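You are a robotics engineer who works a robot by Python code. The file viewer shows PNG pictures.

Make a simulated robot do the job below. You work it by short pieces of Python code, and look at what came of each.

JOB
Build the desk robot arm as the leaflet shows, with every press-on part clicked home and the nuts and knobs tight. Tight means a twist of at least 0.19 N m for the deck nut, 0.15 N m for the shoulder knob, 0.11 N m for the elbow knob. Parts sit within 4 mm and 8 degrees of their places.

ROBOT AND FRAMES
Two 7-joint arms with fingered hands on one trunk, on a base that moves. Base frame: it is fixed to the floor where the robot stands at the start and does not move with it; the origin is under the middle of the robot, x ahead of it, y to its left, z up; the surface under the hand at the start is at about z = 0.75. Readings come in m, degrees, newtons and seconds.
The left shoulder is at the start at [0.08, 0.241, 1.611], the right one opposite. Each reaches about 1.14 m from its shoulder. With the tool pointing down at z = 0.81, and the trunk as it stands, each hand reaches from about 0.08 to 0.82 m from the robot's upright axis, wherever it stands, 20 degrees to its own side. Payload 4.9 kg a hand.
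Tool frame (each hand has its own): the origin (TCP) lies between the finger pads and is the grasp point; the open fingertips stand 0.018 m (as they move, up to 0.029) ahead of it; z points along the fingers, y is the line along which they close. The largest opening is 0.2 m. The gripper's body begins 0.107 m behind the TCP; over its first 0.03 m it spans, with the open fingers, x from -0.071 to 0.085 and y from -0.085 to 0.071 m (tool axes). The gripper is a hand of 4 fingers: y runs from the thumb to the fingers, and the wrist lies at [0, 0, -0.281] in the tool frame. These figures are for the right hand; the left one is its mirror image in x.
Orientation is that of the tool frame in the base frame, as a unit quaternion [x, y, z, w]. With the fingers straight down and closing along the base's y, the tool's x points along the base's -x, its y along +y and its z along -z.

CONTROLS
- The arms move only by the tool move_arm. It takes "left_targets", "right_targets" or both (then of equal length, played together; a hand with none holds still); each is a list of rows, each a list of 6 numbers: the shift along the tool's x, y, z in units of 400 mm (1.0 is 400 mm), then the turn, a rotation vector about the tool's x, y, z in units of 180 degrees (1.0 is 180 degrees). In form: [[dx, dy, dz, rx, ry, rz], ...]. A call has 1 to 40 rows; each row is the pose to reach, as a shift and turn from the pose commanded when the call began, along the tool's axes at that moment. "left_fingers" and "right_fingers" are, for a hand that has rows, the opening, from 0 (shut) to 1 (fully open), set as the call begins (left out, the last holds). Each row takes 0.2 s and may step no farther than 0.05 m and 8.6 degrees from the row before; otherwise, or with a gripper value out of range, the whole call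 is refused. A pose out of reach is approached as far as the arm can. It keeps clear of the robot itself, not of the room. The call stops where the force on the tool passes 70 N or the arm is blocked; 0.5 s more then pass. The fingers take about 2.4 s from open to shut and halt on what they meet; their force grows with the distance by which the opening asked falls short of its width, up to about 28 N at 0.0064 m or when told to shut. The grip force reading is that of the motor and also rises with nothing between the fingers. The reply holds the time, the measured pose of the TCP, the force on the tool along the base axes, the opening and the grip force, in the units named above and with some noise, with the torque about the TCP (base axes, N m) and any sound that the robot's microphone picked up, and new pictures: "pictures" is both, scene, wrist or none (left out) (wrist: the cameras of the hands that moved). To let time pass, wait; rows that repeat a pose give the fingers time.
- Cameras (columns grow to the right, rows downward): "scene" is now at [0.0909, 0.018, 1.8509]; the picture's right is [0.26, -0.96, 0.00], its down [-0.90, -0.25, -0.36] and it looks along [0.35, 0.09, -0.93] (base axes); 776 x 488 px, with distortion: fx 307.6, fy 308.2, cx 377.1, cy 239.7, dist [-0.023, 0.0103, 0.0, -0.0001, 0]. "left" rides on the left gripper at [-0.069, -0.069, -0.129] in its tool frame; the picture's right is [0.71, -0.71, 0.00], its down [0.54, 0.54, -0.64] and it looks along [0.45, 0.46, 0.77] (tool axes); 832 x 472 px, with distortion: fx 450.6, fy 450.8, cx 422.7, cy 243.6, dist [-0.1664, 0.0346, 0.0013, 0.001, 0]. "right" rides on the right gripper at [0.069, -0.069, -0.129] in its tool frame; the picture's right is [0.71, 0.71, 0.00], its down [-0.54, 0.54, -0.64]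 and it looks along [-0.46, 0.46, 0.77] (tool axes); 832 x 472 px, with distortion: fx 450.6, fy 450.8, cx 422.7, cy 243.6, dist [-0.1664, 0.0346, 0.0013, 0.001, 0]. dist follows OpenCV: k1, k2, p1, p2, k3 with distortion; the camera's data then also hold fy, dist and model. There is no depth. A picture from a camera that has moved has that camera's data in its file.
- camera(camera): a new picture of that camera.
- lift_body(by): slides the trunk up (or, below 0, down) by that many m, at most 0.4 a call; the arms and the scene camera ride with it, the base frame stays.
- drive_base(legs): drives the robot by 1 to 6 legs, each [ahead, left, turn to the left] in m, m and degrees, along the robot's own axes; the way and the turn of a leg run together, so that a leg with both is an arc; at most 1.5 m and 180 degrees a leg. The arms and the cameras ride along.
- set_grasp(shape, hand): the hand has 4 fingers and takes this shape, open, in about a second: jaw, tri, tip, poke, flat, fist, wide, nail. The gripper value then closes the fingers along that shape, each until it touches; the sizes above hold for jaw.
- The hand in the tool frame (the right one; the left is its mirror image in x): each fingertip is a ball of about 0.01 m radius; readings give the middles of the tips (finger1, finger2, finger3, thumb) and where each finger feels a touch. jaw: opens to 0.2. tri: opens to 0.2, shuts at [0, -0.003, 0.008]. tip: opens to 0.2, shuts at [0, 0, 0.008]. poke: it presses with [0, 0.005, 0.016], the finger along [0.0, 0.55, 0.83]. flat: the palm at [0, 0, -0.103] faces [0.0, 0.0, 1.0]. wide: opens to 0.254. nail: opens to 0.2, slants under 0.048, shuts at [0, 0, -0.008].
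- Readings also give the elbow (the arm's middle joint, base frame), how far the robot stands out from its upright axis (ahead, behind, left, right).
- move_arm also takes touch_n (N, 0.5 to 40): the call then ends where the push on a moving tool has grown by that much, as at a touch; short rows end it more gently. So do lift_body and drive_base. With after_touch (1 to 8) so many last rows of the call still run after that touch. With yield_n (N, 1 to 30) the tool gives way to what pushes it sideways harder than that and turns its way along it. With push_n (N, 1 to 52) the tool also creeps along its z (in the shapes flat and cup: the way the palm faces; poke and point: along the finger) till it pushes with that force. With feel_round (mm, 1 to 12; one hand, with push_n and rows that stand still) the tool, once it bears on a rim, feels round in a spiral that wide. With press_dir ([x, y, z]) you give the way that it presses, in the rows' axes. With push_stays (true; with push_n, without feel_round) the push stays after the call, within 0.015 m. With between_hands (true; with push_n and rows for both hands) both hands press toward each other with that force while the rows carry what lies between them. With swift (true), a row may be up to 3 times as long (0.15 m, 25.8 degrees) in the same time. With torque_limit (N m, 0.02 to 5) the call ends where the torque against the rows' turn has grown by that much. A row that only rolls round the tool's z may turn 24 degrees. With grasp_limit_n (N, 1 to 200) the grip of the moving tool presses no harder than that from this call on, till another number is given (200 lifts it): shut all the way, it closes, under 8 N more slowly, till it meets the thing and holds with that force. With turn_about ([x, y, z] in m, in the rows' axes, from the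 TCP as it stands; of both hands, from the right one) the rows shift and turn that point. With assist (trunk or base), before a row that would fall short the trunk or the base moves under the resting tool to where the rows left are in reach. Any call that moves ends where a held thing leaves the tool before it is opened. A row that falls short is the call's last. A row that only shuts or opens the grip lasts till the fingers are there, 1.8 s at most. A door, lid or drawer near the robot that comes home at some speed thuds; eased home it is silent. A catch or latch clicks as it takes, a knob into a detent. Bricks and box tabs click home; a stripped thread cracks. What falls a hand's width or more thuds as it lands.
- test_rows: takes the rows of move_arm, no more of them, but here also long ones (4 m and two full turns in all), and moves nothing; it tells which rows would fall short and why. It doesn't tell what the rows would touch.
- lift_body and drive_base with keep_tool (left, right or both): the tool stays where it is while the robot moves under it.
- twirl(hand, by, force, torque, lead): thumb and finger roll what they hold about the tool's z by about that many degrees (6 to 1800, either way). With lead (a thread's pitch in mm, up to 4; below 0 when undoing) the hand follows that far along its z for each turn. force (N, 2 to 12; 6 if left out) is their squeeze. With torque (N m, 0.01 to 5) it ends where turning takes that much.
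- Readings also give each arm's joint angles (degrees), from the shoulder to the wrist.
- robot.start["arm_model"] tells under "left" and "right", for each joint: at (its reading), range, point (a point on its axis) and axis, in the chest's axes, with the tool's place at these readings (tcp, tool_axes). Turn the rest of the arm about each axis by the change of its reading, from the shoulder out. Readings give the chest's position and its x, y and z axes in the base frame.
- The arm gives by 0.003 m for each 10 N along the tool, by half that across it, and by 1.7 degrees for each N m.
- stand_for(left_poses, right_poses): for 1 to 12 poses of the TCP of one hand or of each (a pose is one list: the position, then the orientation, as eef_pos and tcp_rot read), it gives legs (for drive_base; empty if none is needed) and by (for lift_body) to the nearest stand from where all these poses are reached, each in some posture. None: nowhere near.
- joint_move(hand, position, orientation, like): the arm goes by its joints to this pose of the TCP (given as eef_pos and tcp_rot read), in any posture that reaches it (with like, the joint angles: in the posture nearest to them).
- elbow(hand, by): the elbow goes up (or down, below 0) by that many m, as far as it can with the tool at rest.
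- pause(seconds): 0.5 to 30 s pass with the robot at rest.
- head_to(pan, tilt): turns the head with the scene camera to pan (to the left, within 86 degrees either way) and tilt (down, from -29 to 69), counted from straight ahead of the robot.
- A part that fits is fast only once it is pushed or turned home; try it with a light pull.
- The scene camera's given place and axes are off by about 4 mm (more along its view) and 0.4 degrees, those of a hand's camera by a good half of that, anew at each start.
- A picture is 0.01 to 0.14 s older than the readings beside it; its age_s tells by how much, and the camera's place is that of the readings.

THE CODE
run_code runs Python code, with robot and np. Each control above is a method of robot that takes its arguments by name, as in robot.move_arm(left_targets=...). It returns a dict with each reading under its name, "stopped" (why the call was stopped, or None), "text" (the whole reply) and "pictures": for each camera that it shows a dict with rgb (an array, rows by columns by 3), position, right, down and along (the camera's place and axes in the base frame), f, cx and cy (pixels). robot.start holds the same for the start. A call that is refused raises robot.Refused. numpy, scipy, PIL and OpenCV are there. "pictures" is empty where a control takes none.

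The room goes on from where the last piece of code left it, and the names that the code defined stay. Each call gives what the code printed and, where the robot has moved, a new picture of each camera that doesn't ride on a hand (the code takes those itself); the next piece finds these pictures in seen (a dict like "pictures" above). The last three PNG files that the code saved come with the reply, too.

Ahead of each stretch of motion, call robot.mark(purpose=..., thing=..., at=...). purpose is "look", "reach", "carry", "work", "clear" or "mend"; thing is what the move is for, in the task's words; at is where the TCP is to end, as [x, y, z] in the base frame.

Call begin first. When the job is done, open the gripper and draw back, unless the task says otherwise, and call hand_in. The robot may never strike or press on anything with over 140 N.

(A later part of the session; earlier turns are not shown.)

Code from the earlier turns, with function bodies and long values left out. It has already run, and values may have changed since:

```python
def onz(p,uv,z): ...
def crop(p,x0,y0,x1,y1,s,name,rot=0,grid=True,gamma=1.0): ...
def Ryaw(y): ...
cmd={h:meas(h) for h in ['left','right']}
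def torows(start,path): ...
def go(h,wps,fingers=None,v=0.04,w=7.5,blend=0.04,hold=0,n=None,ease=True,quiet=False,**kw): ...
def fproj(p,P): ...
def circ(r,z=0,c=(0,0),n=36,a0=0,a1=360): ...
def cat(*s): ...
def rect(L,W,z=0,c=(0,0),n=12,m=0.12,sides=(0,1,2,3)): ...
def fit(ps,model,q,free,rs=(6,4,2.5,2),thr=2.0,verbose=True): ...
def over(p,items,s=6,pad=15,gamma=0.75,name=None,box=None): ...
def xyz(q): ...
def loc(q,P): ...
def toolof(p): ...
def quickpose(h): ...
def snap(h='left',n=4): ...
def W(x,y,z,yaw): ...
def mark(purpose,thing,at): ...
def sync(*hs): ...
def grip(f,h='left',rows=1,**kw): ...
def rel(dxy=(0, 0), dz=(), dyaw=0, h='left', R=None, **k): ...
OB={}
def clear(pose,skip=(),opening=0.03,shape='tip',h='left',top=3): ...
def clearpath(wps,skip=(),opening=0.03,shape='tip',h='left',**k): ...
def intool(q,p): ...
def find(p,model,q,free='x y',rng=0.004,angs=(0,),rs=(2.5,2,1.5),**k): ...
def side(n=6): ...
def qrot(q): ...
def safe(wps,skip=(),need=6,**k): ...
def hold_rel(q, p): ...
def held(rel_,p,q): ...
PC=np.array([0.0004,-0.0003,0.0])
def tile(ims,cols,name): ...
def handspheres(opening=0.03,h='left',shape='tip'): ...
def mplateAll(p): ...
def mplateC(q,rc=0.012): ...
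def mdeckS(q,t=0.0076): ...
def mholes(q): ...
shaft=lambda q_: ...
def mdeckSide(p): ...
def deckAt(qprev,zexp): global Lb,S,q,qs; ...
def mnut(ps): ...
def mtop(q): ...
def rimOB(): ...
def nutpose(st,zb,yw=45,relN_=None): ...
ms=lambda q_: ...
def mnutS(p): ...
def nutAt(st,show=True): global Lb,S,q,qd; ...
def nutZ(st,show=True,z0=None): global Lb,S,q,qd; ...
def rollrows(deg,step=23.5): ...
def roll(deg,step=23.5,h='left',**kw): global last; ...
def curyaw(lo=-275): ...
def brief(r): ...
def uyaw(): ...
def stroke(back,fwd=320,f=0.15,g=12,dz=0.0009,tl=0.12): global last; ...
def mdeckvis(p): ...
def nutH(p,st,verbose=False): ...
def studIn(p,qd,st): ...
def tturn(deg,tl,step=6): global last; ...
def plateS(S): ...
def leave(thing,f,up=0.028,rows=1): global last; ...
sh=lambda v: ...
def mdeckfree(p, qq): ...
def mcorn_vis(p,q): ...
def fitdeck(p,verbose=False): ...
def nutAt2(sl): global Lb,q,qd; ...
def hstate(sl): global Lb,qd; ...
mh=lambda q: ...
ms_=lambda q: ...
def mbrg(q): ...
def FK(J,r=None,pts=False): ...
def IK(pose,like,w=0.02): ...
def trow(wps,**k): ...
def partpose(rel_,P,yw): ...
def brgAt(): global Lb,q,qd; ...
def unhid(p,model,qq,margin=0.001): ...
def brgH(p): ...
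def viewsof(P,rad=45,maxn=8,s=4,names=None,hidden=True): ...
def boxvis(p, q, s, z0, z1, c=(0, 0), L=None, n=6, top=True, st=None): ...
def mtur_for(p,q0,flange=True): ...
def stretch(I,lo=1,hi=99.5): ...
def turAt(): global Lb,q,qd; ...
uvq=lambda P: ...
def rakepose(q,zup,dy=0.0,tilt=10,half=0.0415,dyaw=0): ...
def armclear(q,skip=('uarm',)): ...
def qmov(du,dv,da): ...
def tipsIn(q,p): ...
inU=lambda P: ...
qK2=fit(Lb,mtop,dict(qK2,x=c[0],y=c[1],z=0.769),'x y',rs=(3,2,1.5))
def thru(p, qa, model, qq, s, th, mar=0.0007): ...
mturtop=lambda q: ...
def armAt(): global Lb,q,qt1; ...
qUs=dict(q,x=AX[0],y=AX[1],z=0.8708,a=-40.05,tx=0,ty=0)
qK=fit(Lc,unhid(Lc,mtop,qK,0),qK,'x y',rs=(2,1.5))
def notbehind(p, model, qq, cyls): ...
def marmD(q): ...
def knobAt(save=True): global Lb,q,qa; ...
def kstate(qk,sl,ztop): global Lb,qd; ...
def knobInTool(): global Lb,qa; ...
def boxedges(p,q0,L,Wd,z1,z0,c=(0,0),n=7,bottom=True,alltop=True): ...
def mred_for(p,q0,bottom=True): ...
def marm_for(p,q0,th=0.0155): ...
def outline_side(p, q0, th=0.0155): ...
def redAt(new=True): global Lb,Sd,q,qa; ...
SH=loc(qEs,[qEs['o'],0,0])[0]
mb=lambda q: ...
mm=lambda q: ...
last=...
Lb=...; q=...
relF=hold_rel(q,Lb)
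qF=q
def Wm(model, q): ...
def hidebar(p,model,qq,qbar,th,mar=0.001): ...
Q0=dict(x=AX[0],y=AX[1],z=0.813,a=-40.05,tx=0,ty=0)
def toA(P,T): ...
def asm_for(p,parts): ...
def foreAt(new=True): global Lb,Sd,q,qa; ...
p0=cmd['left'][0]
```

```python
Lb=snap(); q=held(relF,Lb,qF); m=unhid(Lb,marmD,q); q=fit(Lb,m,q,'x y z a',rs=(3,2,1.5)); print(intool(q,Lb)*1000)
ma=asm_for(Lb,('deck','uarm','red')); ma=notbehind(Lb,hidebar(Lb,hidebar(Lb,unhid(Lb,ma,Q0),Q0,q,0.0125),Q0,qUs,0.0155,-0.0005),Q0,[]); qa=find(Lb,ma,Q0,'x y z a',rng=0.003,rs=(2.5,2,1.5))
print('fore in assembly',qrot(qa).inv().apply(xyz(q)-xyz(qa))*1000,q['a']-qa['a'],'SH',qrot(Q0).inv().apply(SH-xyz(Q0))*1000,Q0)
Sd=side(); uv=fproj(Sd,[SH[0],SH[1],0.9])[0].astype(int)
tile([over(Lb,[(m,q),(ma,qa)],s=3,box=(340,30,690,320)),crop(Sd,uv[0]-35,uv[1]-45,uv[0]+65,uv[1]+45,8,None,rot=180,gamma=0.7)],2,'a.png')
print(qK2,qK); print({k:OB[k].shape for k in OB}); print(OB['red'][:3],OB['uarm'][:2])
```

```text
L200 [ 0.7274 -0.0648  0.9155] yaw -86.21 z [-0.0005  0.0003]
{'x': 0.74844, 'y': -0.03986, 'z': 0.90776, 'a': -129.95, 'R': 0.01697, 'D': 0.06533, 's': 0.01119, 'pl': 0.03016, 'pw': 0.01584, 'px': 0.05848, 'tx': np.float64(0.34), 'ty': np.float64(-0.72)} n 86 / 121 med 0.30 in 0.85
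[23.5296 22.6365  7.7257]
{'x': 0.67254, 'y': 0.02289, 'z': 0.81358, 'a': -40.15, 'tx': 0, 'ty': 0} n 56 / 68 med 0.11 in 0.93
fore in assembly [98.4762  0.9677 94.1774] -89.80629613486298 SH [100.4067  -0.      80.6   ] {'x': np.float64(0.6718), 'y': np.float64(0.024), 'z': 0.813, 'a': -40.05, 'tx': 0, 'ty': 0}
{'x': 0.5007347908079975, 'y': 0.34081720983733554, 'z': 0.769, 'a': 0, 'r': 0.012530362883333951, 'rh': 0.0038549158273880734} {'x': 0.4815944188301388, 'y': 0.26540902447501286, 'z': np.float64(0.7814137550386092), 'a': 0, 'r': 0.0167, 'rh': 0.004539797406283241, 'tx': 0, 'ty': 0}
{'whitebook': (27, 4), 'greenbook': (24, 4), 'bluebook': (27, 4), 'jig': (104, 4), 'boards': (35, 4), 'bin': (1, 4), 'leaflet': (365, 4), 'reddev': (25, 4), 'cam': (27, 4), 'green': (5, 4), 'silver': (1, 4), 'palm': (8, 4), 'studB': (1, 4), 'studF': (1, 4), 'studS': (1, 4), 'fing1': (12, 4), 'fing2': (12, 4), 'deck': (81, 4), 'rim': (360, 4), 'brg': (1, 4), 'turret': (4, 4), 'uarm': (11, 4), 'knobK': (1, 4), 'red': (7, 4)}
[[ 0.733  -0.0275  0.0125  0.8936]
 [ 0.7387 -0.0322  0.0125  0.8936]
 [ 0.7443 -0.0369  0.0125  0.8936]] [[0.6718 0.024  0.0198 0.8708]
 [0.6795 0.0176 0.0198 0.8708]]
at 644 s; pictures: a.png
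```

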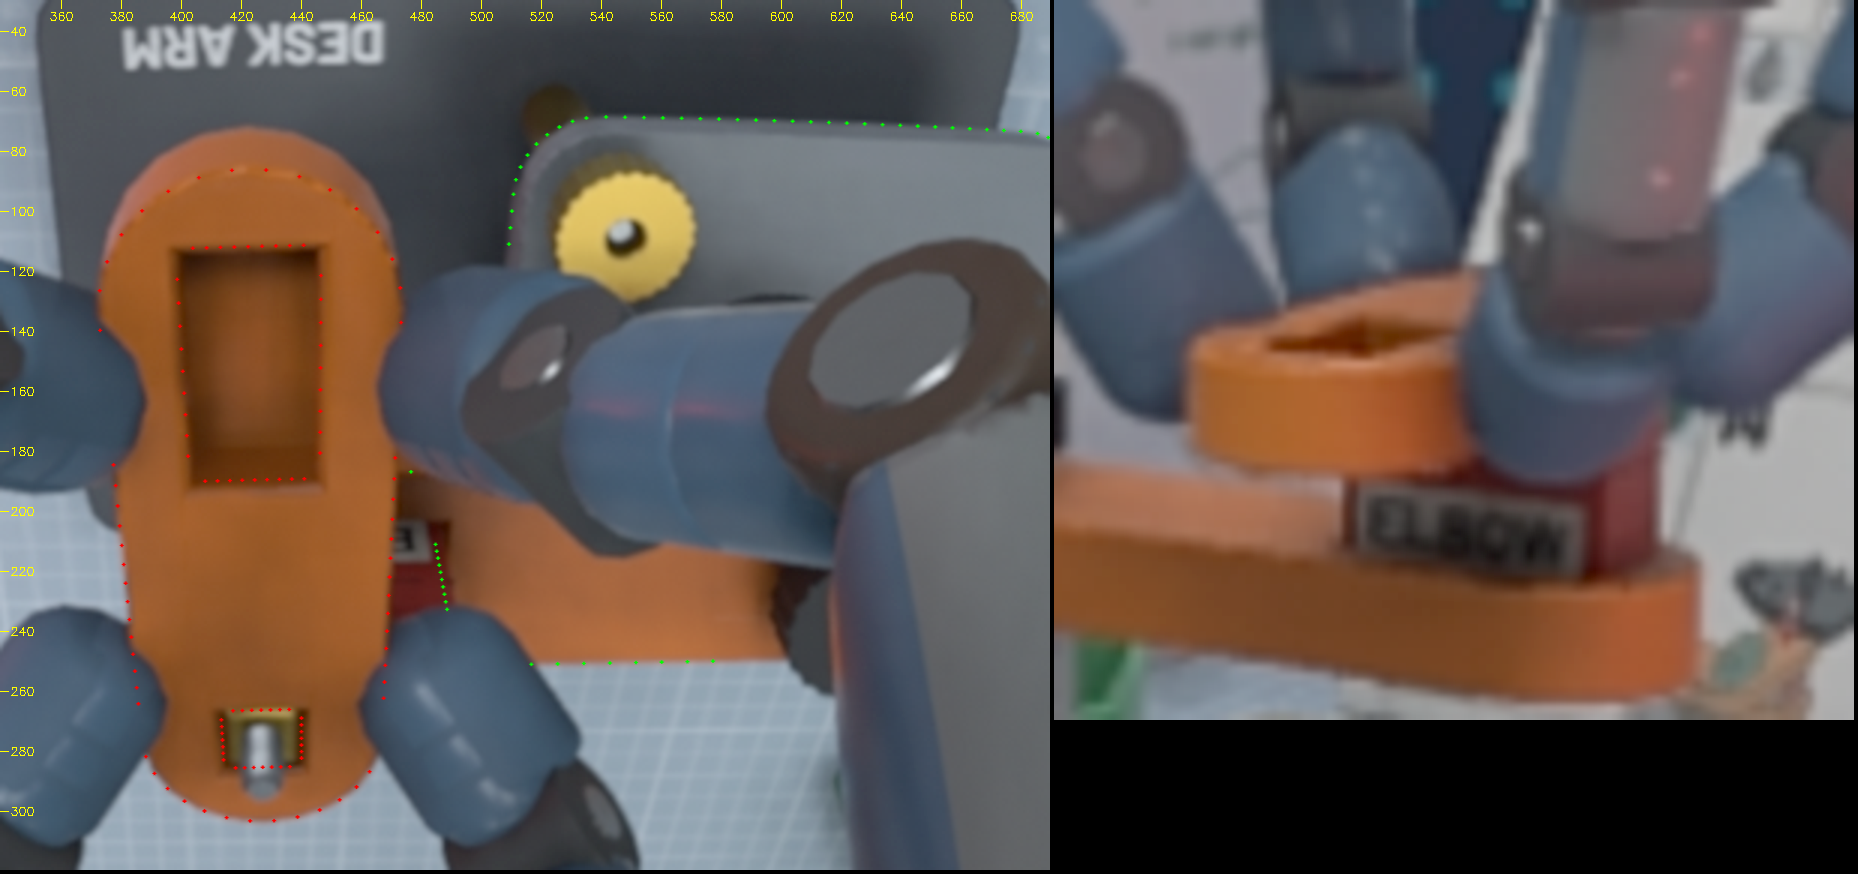

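```python
qFs=dict(qF,x=0.7480,y=-0.0398,z=0.9080,a=-130.05,tx=0,ty=0); SHs=np.array([0.7480,-0.0398]); ZF=0.908
OB['fore']=np.array([[*loc(qFs,[s,0,0])[0][:2],0.0175,ZF] for s in np.linspace(0,0.0653,8)]+[[*SHs,0.003,0.919]])
wp=[W(0.728,-0.064,0.955,-86),W(0.63,0.10,0.95,-105),W(0.52,0.30,0.86,-125),W(qK2['x'],qK2['y'],0.800,-130)]
print(clearpath(wp[1:],skip=('fore',),opening=0.066,shape='jaw'),trow(wp))
for yw in (-110,-120,-130,-140,-150): print(yw,clear(W(qK2['x'],qK2['y'],0.774,yw),('silver',),0.04,'jaw'))
```

```text
[(-7, 'red'), (23, 'knobK'), (26, 'uarm'), (28, 'silver')] (16, 'every row is in reach')
-110 [(46, 'rim'), (68, 'green'), (76, 'bin')]
-120 [(43, 'rim'), (67, 'green'), (77, 'bin')]
-130 [(42, 'rim'), (68, 'green'), (80, 'bin')]
-140 [(43, 'rim'), (73, 'green'), (86, 'bin')]
-150 [(45, 'rim'), (80, 'green'), (94, 'bin')]
at 644 s; pictures: scene
```

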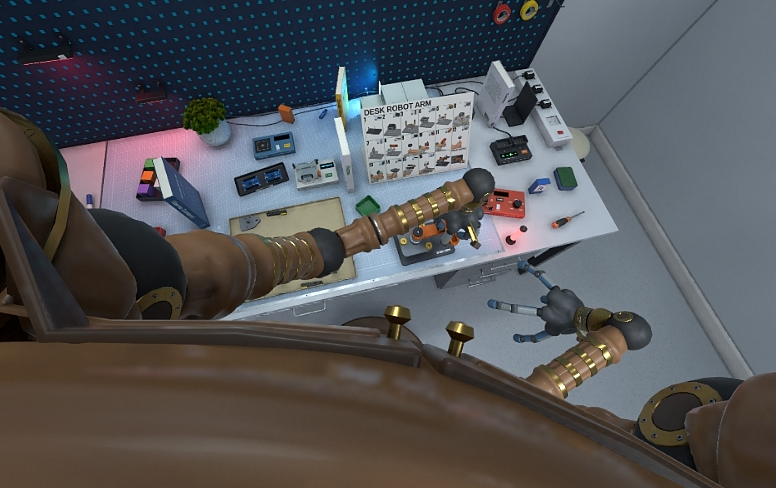

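```python
wp=[W(0.728,-0.064,0.965,-86),W(0.63,0.10,0.95,-90),W(0.52,0.30,0.86,-95),W(qK2['x'],qK2['y'],0.800,-95)]
print(trow(wp),robot.test_rows(left_targets=torows(cmd['left'],[W(qK2['x'],qK2['y'],0.772,-95)]))['text'][:100])
up=leave('forearm',0.33,up=0.05); wp[0]=up
safe(wp,skip=('fore','red'),opening=0.066,shape='jaw',need=10)
mark('reach','silver elbow knob',wp[-1][0]); r=go('left',wp,v=0.045,blend=0.03)
Lb=snap(); q=find(Lb,unhid(Lb,mtop,qK2,0),qK2,'x y',rng=0.006); q2=fit(Lb,unhid(Lb,mtop,q,0),q,'x y z')
print(intool(q,Lb)*1000); over(Lb,[(mtop,q)],s=6,pad=50,name='a.png')
```

```text
(16, 'every row is in reach') every row is in reach
left fingertips at the last pose, as now bent (base frame): [[0.499, 0.309, 0.
clearance [(28, 'silver'), (29, 'uarm'), (47, 'knobK'), (55, 'turret')]
t 649.6 stopped: None
left [0.4983 0.3423 0.7988] yaw -94.78 z [-0.0002 -0.0057 -1.    ] F [-1.4, 0.4, 0.4] M [0.01, 0.01, 0.02] open 0.0659 grip 0.0
  > left joints allow a turn about the tool's z of: [130.0, -210.0]
L201 [0.5    0.3409 0.7987] yaw -94.73 z [ 0.0023 -0.0045]
{'x': 0.50042, 'y': 0.34011, 'z': 0.769, 'a': 0, 'r': 0.01253, 'rh': 0.00385} n 37 / 38 med 0.33 in 0.92
{'x': 0.50167, 'y': 0.3411, 'z': 0.76652, 'a': 0, 'r': 0.01253, 'rh': 0.00385} n 38 / 38 med 0.16 in 0.95
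[-0.6036  0.4332 29.6959]
at 650 s; pictures: scene, a.png
```

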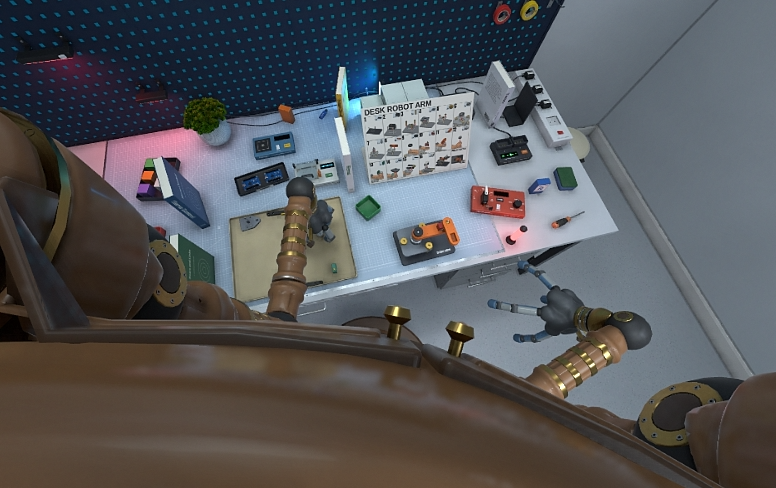

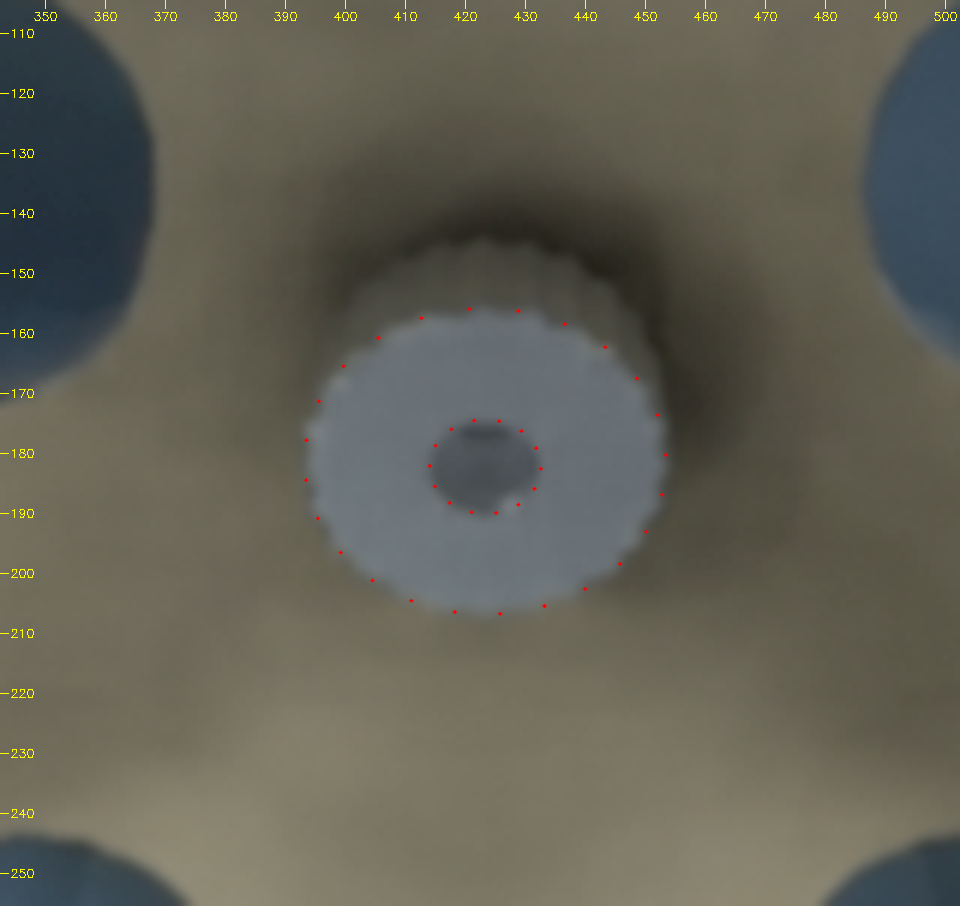

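```python
az=np.degrees(np.arctan2(*(Lb['position']-xyz(q2))[[1,0]]))
mk2=lambda q:cat(mtop(q),circ(q['r'],-q['th'],(0,0),12,az-60,az+60))
q3=fit(Lb,mk2,dict(q2,th=0.012),'x y z th rh',rs=(3,2,1.5)); print(intool(q3,Lb)*1000,PC, tipsIn(q3,Lb))
q4=fit([Lb],mk2,dict(q3,z=0.7533+q3['th']),'x y r th rh',rs=(2,1.5)); print(intool(q4,Lb)*1000)
```

```text
{'x': 0.50153, 'y': 0.34102, 'z': 0.76675, 'a': 0, 'r': 0.01253, 'rh': 0.00379, 'th': 0.00956} n 49 / 50 med 0.21 in 1.00
[ 0.4028  1.4638 31.942 ] [ 0.0004 -0.0003  0.    ] [[ -4.1 -42.2  23.9]
 [ 40.7  -3.7  24.7]
 [  1.5  42.4  23.7]
 [-44.6   4.1  23.9]]
{'x': 0.50337, 'y': 0.34251, 'z': 0.76286, 'a': 0, 'r': 0.01286, 'rh': 0.00371, 'th': 0.01495} n 42 / 50 med 0.23 in 0.88
[ 2.0544  3.1558 35.8316]
at 650 s; pictures: none, as the robot has not moved
```

```python
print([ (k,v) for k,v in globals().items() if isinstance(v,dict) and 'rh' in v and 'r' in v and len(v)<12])
obs=[]
for d,nm,uv in viewsof(xyz(q3))[:10]: print(round(d,3),nm,uv)
```

```text
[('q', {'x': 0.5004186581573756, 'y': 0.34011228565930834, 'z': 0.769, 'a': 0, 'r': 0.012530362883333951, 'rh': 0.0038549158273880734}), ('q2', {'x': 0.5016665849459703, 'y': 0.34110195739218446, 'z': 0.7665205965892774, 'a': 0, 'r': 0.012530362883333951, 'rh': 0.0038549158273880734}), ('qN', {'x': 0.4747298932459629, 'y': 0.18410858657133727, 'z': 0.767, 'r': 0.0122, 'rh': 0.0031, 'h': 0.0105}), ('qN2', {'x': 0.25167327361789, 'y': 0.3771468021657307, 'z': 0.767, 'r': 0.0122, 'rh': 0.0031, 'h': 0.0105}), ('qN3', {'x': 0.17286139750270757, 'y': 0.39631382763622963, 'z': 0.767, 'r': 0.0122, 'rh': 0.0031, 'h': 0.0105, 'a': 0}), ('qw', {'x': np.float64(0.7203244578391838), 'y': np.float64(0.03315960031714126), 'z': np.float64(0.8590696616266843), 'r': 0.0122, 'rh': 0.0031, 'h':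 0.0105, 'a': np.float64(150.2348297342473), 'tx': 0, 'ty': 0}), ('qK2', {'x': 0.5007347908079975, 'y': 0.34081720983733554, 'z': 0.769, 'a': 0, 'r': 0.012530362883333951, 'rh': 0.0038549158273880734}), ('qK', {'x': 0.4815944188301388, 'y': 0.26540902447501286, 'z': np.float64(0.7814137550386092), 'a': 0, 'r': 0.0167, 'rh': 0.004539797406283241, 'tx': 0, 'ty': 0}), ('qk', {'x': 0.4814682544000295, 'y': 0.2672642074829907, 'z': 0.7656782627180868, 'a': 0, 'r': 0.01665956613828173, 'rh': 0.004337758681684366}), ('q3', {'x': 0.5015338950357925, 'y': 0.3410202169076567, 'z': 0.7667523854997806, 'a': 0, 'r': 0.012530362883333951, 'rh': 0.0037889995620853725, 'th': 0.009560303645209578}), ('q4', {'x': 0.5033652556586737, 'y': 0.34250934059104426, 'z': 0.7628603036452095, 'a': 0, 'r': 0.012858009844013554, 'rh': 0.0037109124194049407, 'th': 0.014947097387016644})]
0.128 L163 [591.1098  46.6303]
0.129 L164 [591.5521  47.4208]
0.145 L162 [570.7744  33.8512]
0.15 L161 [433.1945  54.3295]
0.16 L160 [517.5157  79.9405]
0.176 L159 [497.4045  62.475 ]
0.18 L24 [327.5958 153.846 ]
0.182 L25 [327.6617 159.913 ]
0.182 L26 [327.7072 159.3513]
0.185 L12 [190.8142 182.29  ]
at 650 s; pictures: none, as the robot has not moved
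```

```python
qS=fit(Lb,mtop,dict(q3,z=0.7650),'x y r',rs=(2,1.5)); it=intool(qS,Lb); t,R=toolof(Lb)
sync('left'); d=R.apply([it[0]-PC[0],it[1]-PC[1],0]); print(d*1000)
mark('reach','silver elbow knob',[qS['x'],qS['y'],0.774])
r=rel(d[:2],[-0.012,-0.029],v=0.005,blend=0.006,fingers=0.19,touch_n=2.5)
Lb=snap(); q=fit(Lb,unhid(Lb,mtop,qS,0),qS,'x y'); print(intool(q,Lb)*1000,tipsIn(q,Lb)); over(Lb,[(mtop,q)],s=6,pad=50,name='a.png')
```

```text
{'x': 0.50242, 'y': 0.34171, 'z': 0.765, 'a': 0, 'r': 0.01266, 'rh': 0.00379, 'th': 0.00956} n 38 / 38 med 0.23 in 0.95
[2.6436 0.5532 0.0036]
t 651.7 stopped: stopped in row 8 (left hand): the force on the tool changed by as much as was asked; the commanded pose now lies on the row's line, as far along as the tool got
left [0.5019 0.3407 0.774 ] yaw -94.78 z [-0.0002 -0.0057 -1.    ] F [-0.1, -0.5, 1.4] M [0.02, 0.04, -0.01] open 0.0371 grip 0.0
  > left_touch: [-, -, [0.0257, -0.0002, 0.0188], -]
  > left joints allow a turn about the tool's z of: [130.0, -210.0]
  > stopped in row 8 (left hand): the force on the tool changed by as much as was asked; the commanded pose now lies on the row's line, as far along as the tool got
L202 [0.5032 0.3408 0.7742] yaw -94.76 z [ 0.0013 -0.0055]
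{'x': 0.50298, 'y': 0.34191, 'z': 0.765, 'a': 0, 'r': 0.01266, 'rh': 0.00379, 'th': 0.00956} n 38 / 38 med 0.21 in 0.76
[ 1.133  -0.3017  9.1466] [[ -3.2 -30.2   0.9]
 [ 28.3  -3.1   0.8]
 [  2.7  27.1   0.7]
 [-28.    1.2   1.7]]
at 652 s; pictures: scene, a.png
```

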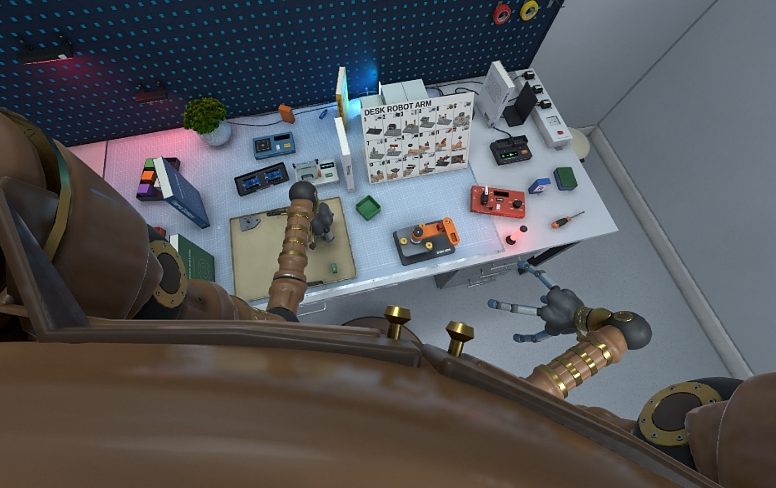

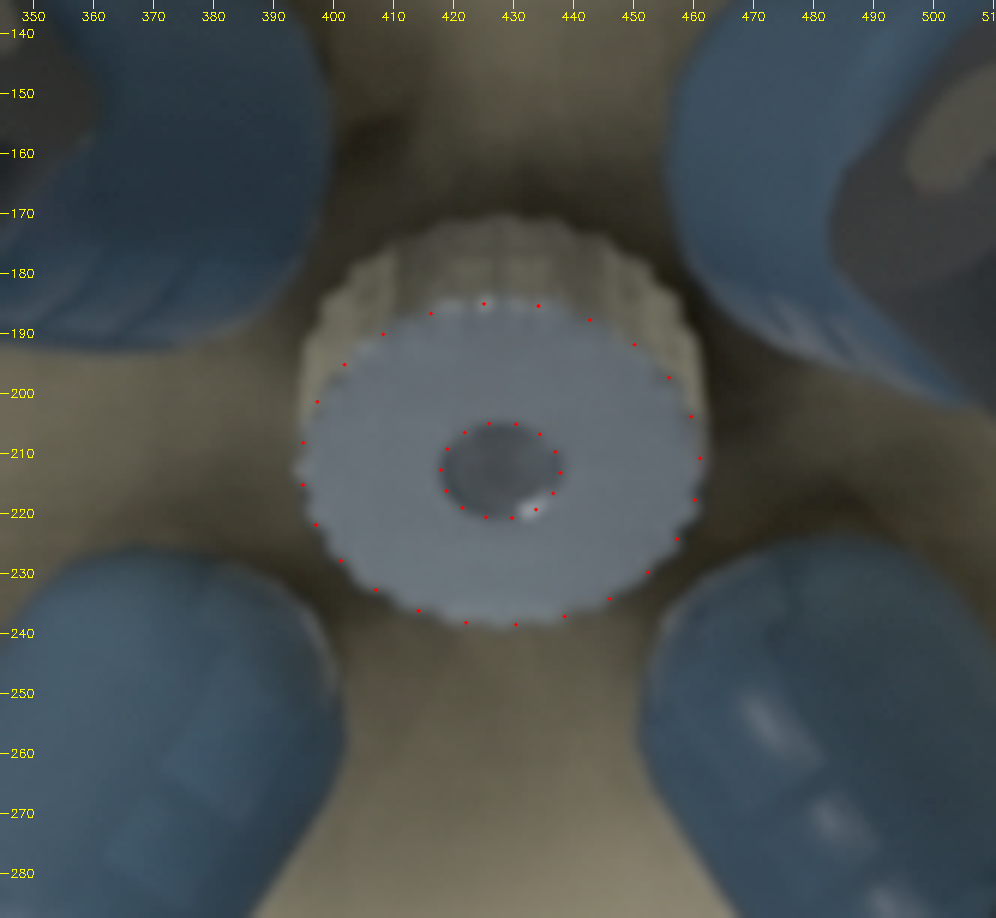

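```python
r=grip(0.0,grasp_limit_n=7); sync('left')
mark('carry','silver elbow knob',[*SHs,0.945])
r=rel((0,0),[0.015],v=0.008)
Lb=snap(); t,R=toolof(Lb); q0=dict(qS,x=t[0],y=t[1],z=t[2]-0.008,r=0.0127); m=unhid(Lb,mtop,q0,0); q=find(Lb,m,q0,'x y z',rng=0.003); print(intool(q,Lb)*1000); over(Lb,[(mtop,q)],s=6,pad=50,name='a.png')
```

```text
t 652.4 stopped: None
left [0.5009 0.3409 0.7743] yaw -94.78 z [-0.0002 -0.0057 -1.    ] F [-0.5, -0.6, 3.0] M [-0.02, 0.01, -0.01] open 0.021 grip 1.1
  > left_mean force: [-0.5, 0.21, 1.59]
  > left_touch: [[-0.0166, -0.0004, 0.0159], [0.0002, 0.014, 0.0089], [0.0172, 0.0, 0.0144], [0.0001, -0.0126, 0.0087]]
  > right_mean force: [-0.15, -0.29, 0.25]
  > left joints allow a turn about the tool's z of: [130.0, -210.0]
t 653.5 stopped: None
left [0.5013 0.3401 0.7883] yaw -94.78 z [-0.0002 -0.0057 -1.    ] F [-0.7, 0.7, -0.6] M [0.01, 0.01, 0.02] open 0.022 grip 6.7
  > left_touch: [[-0.012, 0.0009, 0.008], [0.0029, 0.0143, 0.0083], [0.0142, 0.0011, 0.0078], [-0.0004, -0.012, 0.0082]]
  > left joints allow a turn about the tool's z of: [130.0, -210.0]
L203 [0.5027 0.3409 0.7881] yaw -94.78 z [ 0.0012 -0.0035]
{'x': 0.50483, 'y': 0.34346, 'z': 0.77854, 'a': 0, 'r': 0.0127, 'rh': 0.00379, 'th': 0.00956} n 24 / 29 med 0.14 in 0.92
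[2.7311 1.9101 9.5264]
at 654 s; pictures: scene, a.png
```

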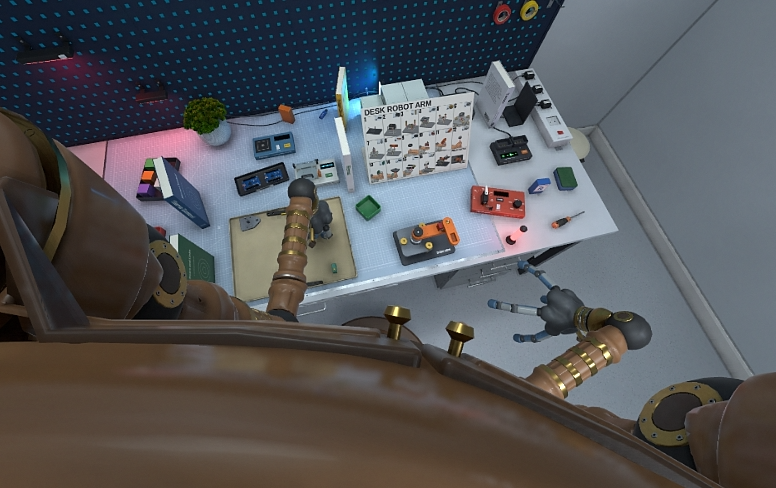

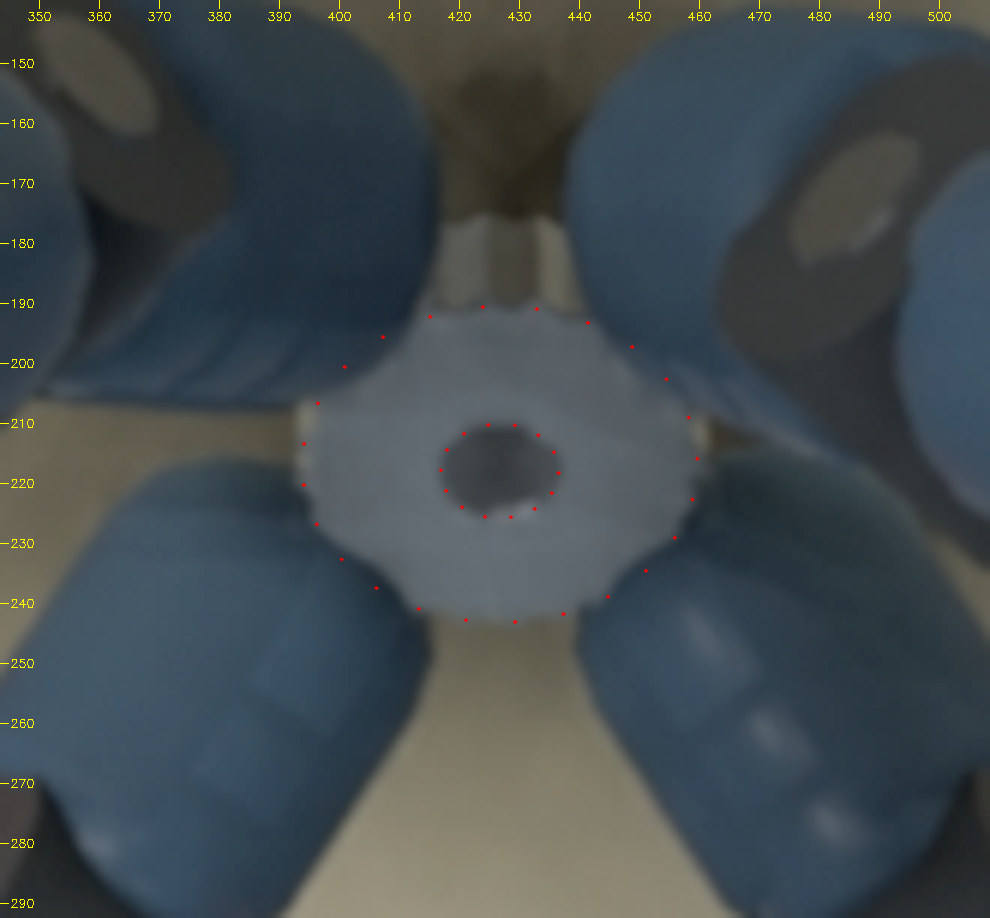

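```python
OB.pop('silver',None)
qS=fit(Lb,m,dict(q,z=t[2]-0.0082),'x y r',rs=(2,1.5)); relS=hold_rel(dict(qS,tx=0,ty=0),Lb); print(relS[0]*1000)
end=partpose(relS,[*SHs,0.919+0.007+0.0105],40)
wp=[W(0.51,0.325,0.87,-88),W(0.62,0.15,0.985,-35),(end[0]+[-0.005,0.008,0.035],Ryaw(32)),end]
print(trow(wp)); safe(wp,opening=0.022,shape='jaw',need=5)
r=go('left',wp,v=0.04,blend=0.04)
def elbAt(save=True):
    global Lb,q,qa,Sd
    Lb=snap(); q=held(relS,Lb,qS); q=fit(Lb,unhid(Lb,mtop,q,0),q,'x y',rs=(2,1.5),verbose=False); print('knob in tool',intool(q,Lb)*1000)
    m=notbehind(Lb,unhid(Lb,marmD,qFs),qFs,[(xyz(q),0.013,0.0105)]); qa=find(Lb,m,qFs,'x y z a',rng=0.003,rs=(2.5,2,1.5))
    e=xyz(q)-xyz(qa); print('knob top from the forearm hole',e*1000)
    Sd=side(); uv=fproj(Sd,[*SHs,0.92])[0].astype(int)
    if save: tile([over(Lb,[(mtop,q),(m,qa)],s=3,box=(260,0,600,330)),crop(Sd,uv[0]-35,uv[1]-30,uv[0]+35,uv[1]+40,12,None,gamma=0.7)],2,'a.png')
    return e
e=elbAt()
```

```text
{'x': 0.50405, 'y': 0.34282, 'z': np.float64(0.77987), 'a': 0, 'r': 0.01258, 'rh': 0.00379, 'th': 0.00956} n 24 / 29 med 0.18 in 0.92
[2.0295 1.1883 8.1949]
(22, 'every row is in reach')
clearance [(12, 'red'), (13, 'fore'), (55, 'uarm'), (66, 'rim')]
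t 659.1 stopped: None
left [ 0.7485 -0.0399  0.9411] yaw 39.62 z [-0.0019 -0.0007 -1.    ] F [-0.1, -0.1, 0.1] M [0.03, -0.02, -0.02] open 0.022 grip 7.2
  > left_touch: [[-0.0124, 0.0008, 0.0089], [0.0011, 0.0142, 0.0083], [0.0134, 0.0002, 0.0076], [0.0005, -0.0123, 0.0079]]
  > left joints allow a turn about the tool's z of: [360.0, -20.0]
L204 [ 0.7498 -0.0412  0.9412] yaw 39.67 z [-0.0014 -0.0012]
knob in tool [1.8446 1.4767 8.1946]
{'x': 0.74793, 'y': -0.04175, 'z': 0.90866, 'a': -129.48, 'R': 0.01697, 'D': 0.06533, 's': 0.01119, 'pl': 0.03016, 'pw': 0.01584, 'px': 0.05848, 'tx': 0, 'ty': 0} n 28 / 33 med 0.19 in 0.93
knob top from the forearm hole [-0.5251  0.5292 24.3705]
at 659 s; pictures: scene, a.png
```

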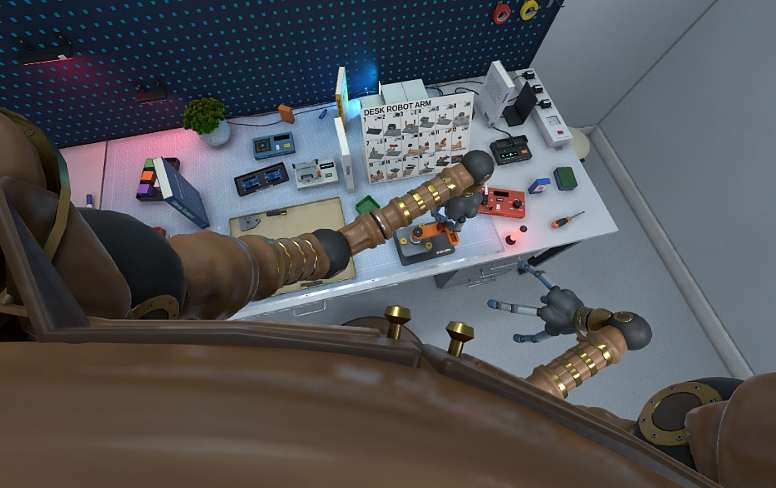

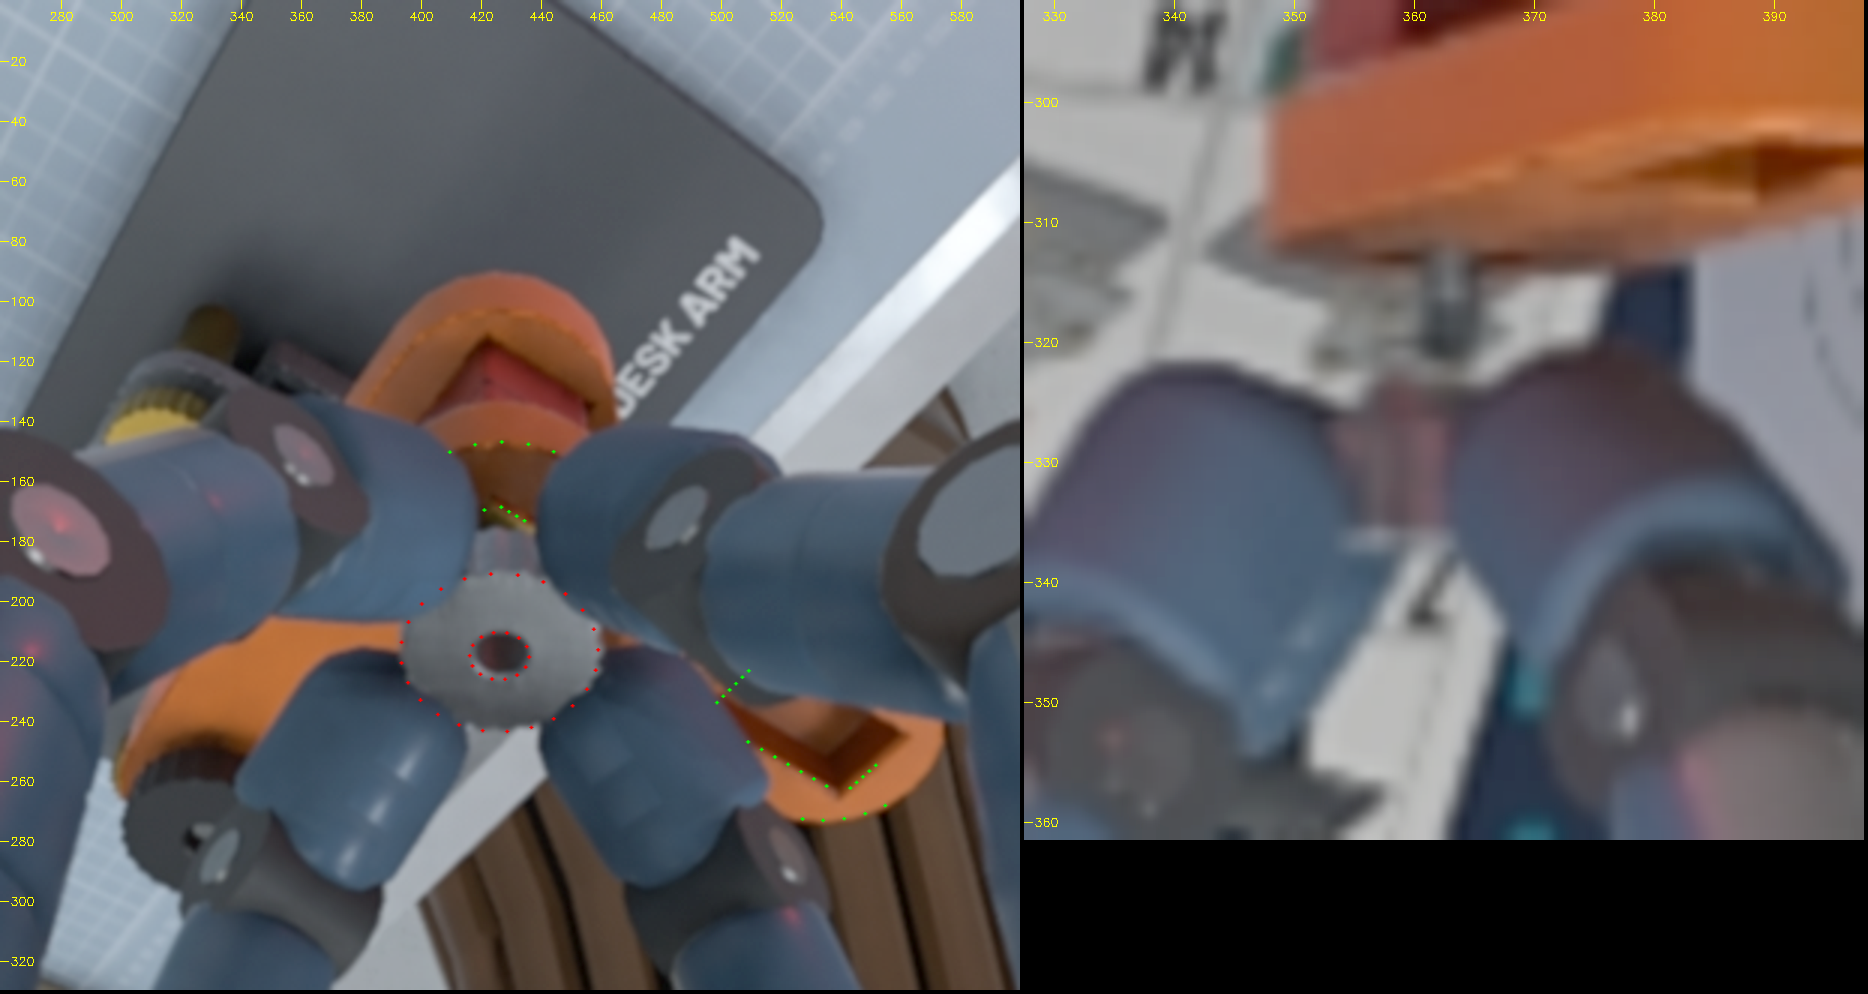

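```python
t,R=toolof(Lb); T=t+R.apply(np.array(last['left_fingertips'])+PC)
print(fproj(Sd,T),fproj(Sd,[xyz(q),[qa['x'],qa['y'],0.919]]),Sd['position'])
S_=handspheres(last['left_opening'],'left','jaw'); print(S_[:6])
```

```text
[[349.8029 335.4229]
 [377.127  334.9682]
 [373.502  333.0754]
 [345.0072 331.7489]] [[363.161  334.2419]
 [362.9516 320.9431]] [ 0.6224 -0.5079  0.9794]
[[ 0.      0.021   0.008   0.011 ]
 [ 0.      0.024   0.005   0.0112]
 [ 0.      0.0271  0.0019  0.0113]
 [ 0.      0.0301 -0.0011  0.0115]
 [ 0.      0.0332 -0.0042  0.0117]
 [ 0.      0.0362 -0.0072  0.0118]]
at 659 s; pictures: none, as the robot has not moved
```

```python
sync('left'); p0=cmd['left'][0]; mark('carry','silver elbow knob',[p0[0],p0[1],0.933])
r=rel((0.0004,-0.0004),[-0.001,-0.012],v=0.002,blend=0.001,touch_n=2.5)
e=elbAt()
```

```text
t 661.2 stopped: stopped in row 8 (left hand): the force on the tool changed by as much as was asked; the commanded pose now lies on the row's line, as far along as the tool got
left [ 0.7482 -0.041   0.9339] yaw 39.62 z [-0.0026  0.0012 -1.    ] F [-1.0, 0.9, -0.2] M [-0.02, 0.02, -0.02] open 0.0225 grip 7.5
  > left_touch: [[-0.0134, 0.0019, 0.008], [0.0012, 0.0139, 0.0077], [0.0131, 0.0, 0.0078], [0.0004, -0.012, 0.0065]]
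  > left joints allow a turn about the tool's z of: [360.0, -20.0]
  > stopped in row 8 (left hand): the force on the tool changed by as much as was asked; the commanded pose now lies on the row's line, as far along as the tool got
L205 [ 0.7497 -0.0401  0.9346] yaw 39.70 z [-0.0027 -0.0006]
knob in tool [2.1673 1.1934 8.1953]
{'x': 0.74882, 'y': -0.03947, 'z': 0.91098, 'a': -128.74, 'R': 0.01697, 'D': 0.06533, 's': 0.01119, 'pl': 0.03016, 'pw': 0.01584, 'px': 0.05848, 'tx': 0, 'ty': 0} n 17 / 25 med 0.15 in 1.00
knob top from the forearm hole [-1.5654 -1.1412 15.3885]
at 661 s; pictures: scene, a.png
```

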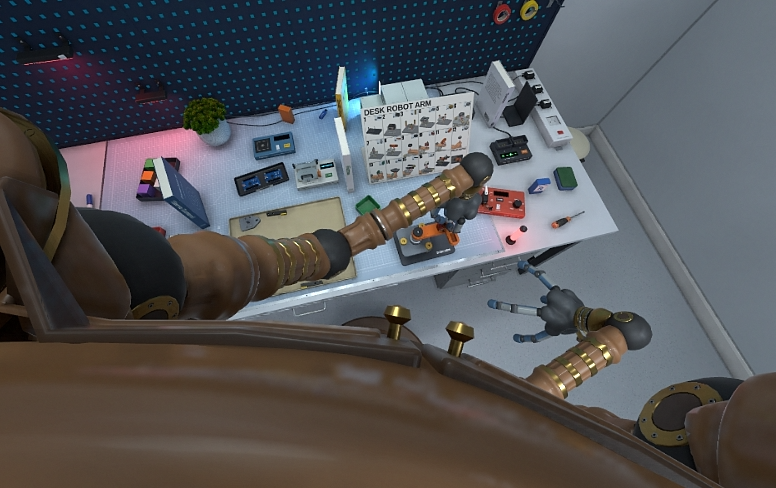

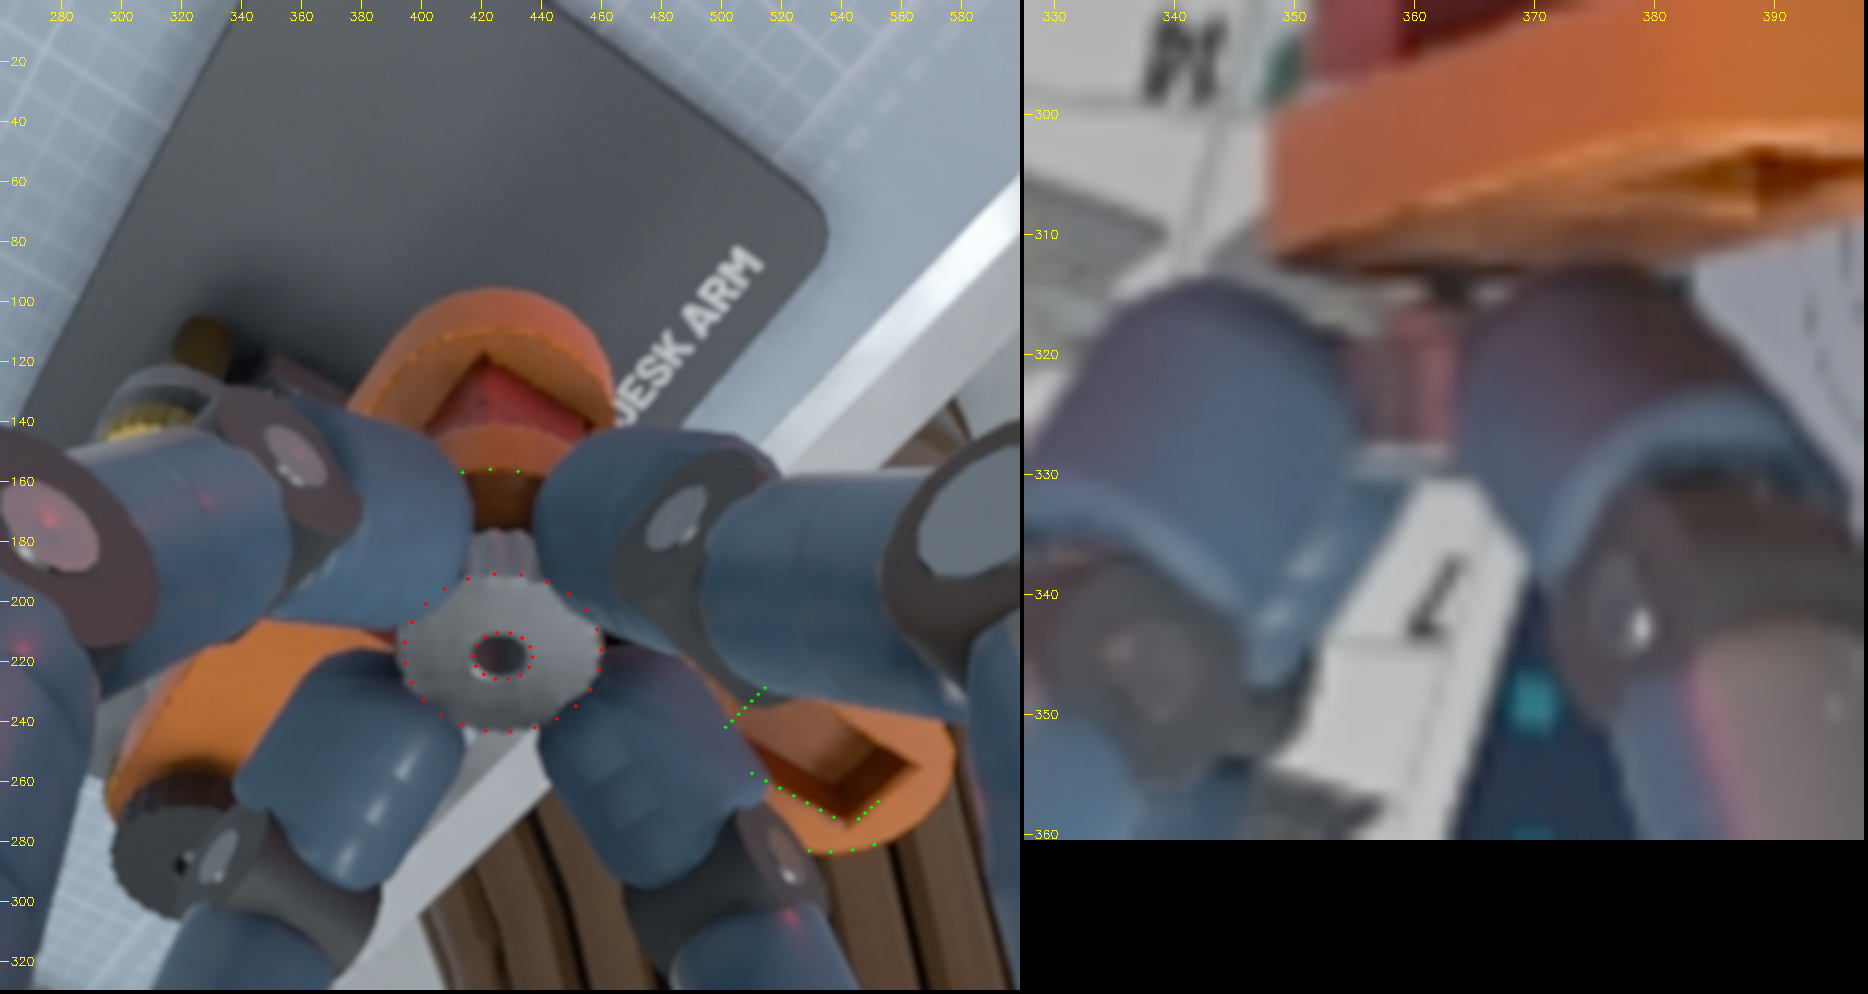

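```python
print(last['left_fingertips'],last['left_elbow'],last['left_joint angles'])
print(robot.test_rows(left_targets=rollrows(240,23.5))['text'][:300])
```

```text
[[-0.0194, -0.0003, 0.0081], [0.0001, 0.0213, 0.0089], [0.0206, 0.0011, 0.0081], [0.0002, -0.0194, 0.0068]] [0.3641, 0.1228, 1.2129] [-13.0, 22.1, -32.2, 77.1, 11.6, -95.9, 154.1]
every row is in reach
left fingertips at the last pose, as now bent (base frame): [[0.73, -0.034, 0.925], [0.742, -0.06, 0.925], [0.769, -0.048, 0.925], [0.756, -0.023, 0.926]]
at 661 s; pictures: scene
```

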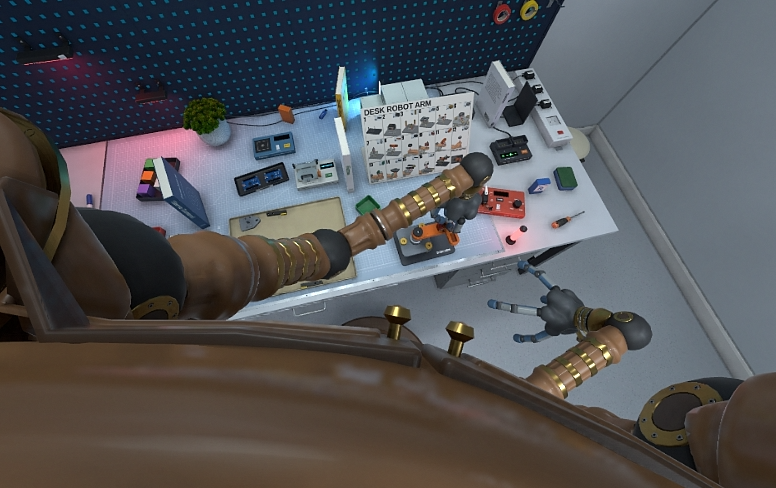

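```python
mark('work','silver elbow knob',cmd['left'][0])
r=roll(245,torque_limit=0.09); brief(r)
def estate():
    global Lb,Sd,qa,q
    Lb=snap(n=2); t,R=toolof(Lb); q0=dict(qS,x=t[0],y=t[1],z=t[2]-0.008); q=find(Lb,unhid(Lb,mtop,q0,0),q0,'x y',rng=0.004,verbose=False)
    Sd=side(); uv=fproj(Sd,[*SHs,0.915])[0].astype(int)
    print('knob in tool',intool(q,Lb)*1000,'TCP',quickpose('left')[0],last['left_elbow'],last['left_joint angles'],'tips',np.round(np.array(last['left_fingertips'])*1000,1).tolist())
    tile([over(Lb,[(mtop,q)],s=3,box=(260,60,600,330)),crop(Sd,uv[0]-35,uv[1]-30,uv[0]+35,uv[1]+35,12,None,gamma=0.7)],2,'a.png')
estate()
```

```text
t 664.0 yaw 154.3 F [-2.7, 2.1, 0.3] M [0.04, 0.03, 0.03] open 0.0216 grip 7.5  []
L206 [ 0.7492 -0.0398  0.933 ] yaw 154.33 z [-0.      0.0068]
knob in tool [0.9233 1.3037 7.9894] TCP [ 0.7492 -0.0398  0.933 ] [0.4455, 0.2347, 1.2863] [10.0, 42.0, -83.9, 77.1, 41.6, -84.6, -68.8] tips [[-21.7, -1.4, 8.3], [-0.7, 20.4, 8.3], [19.8, -0.7, 6.4], [-0.4, -19.9, 7.9]]
at 664 s; pictures: scene, a.png
```

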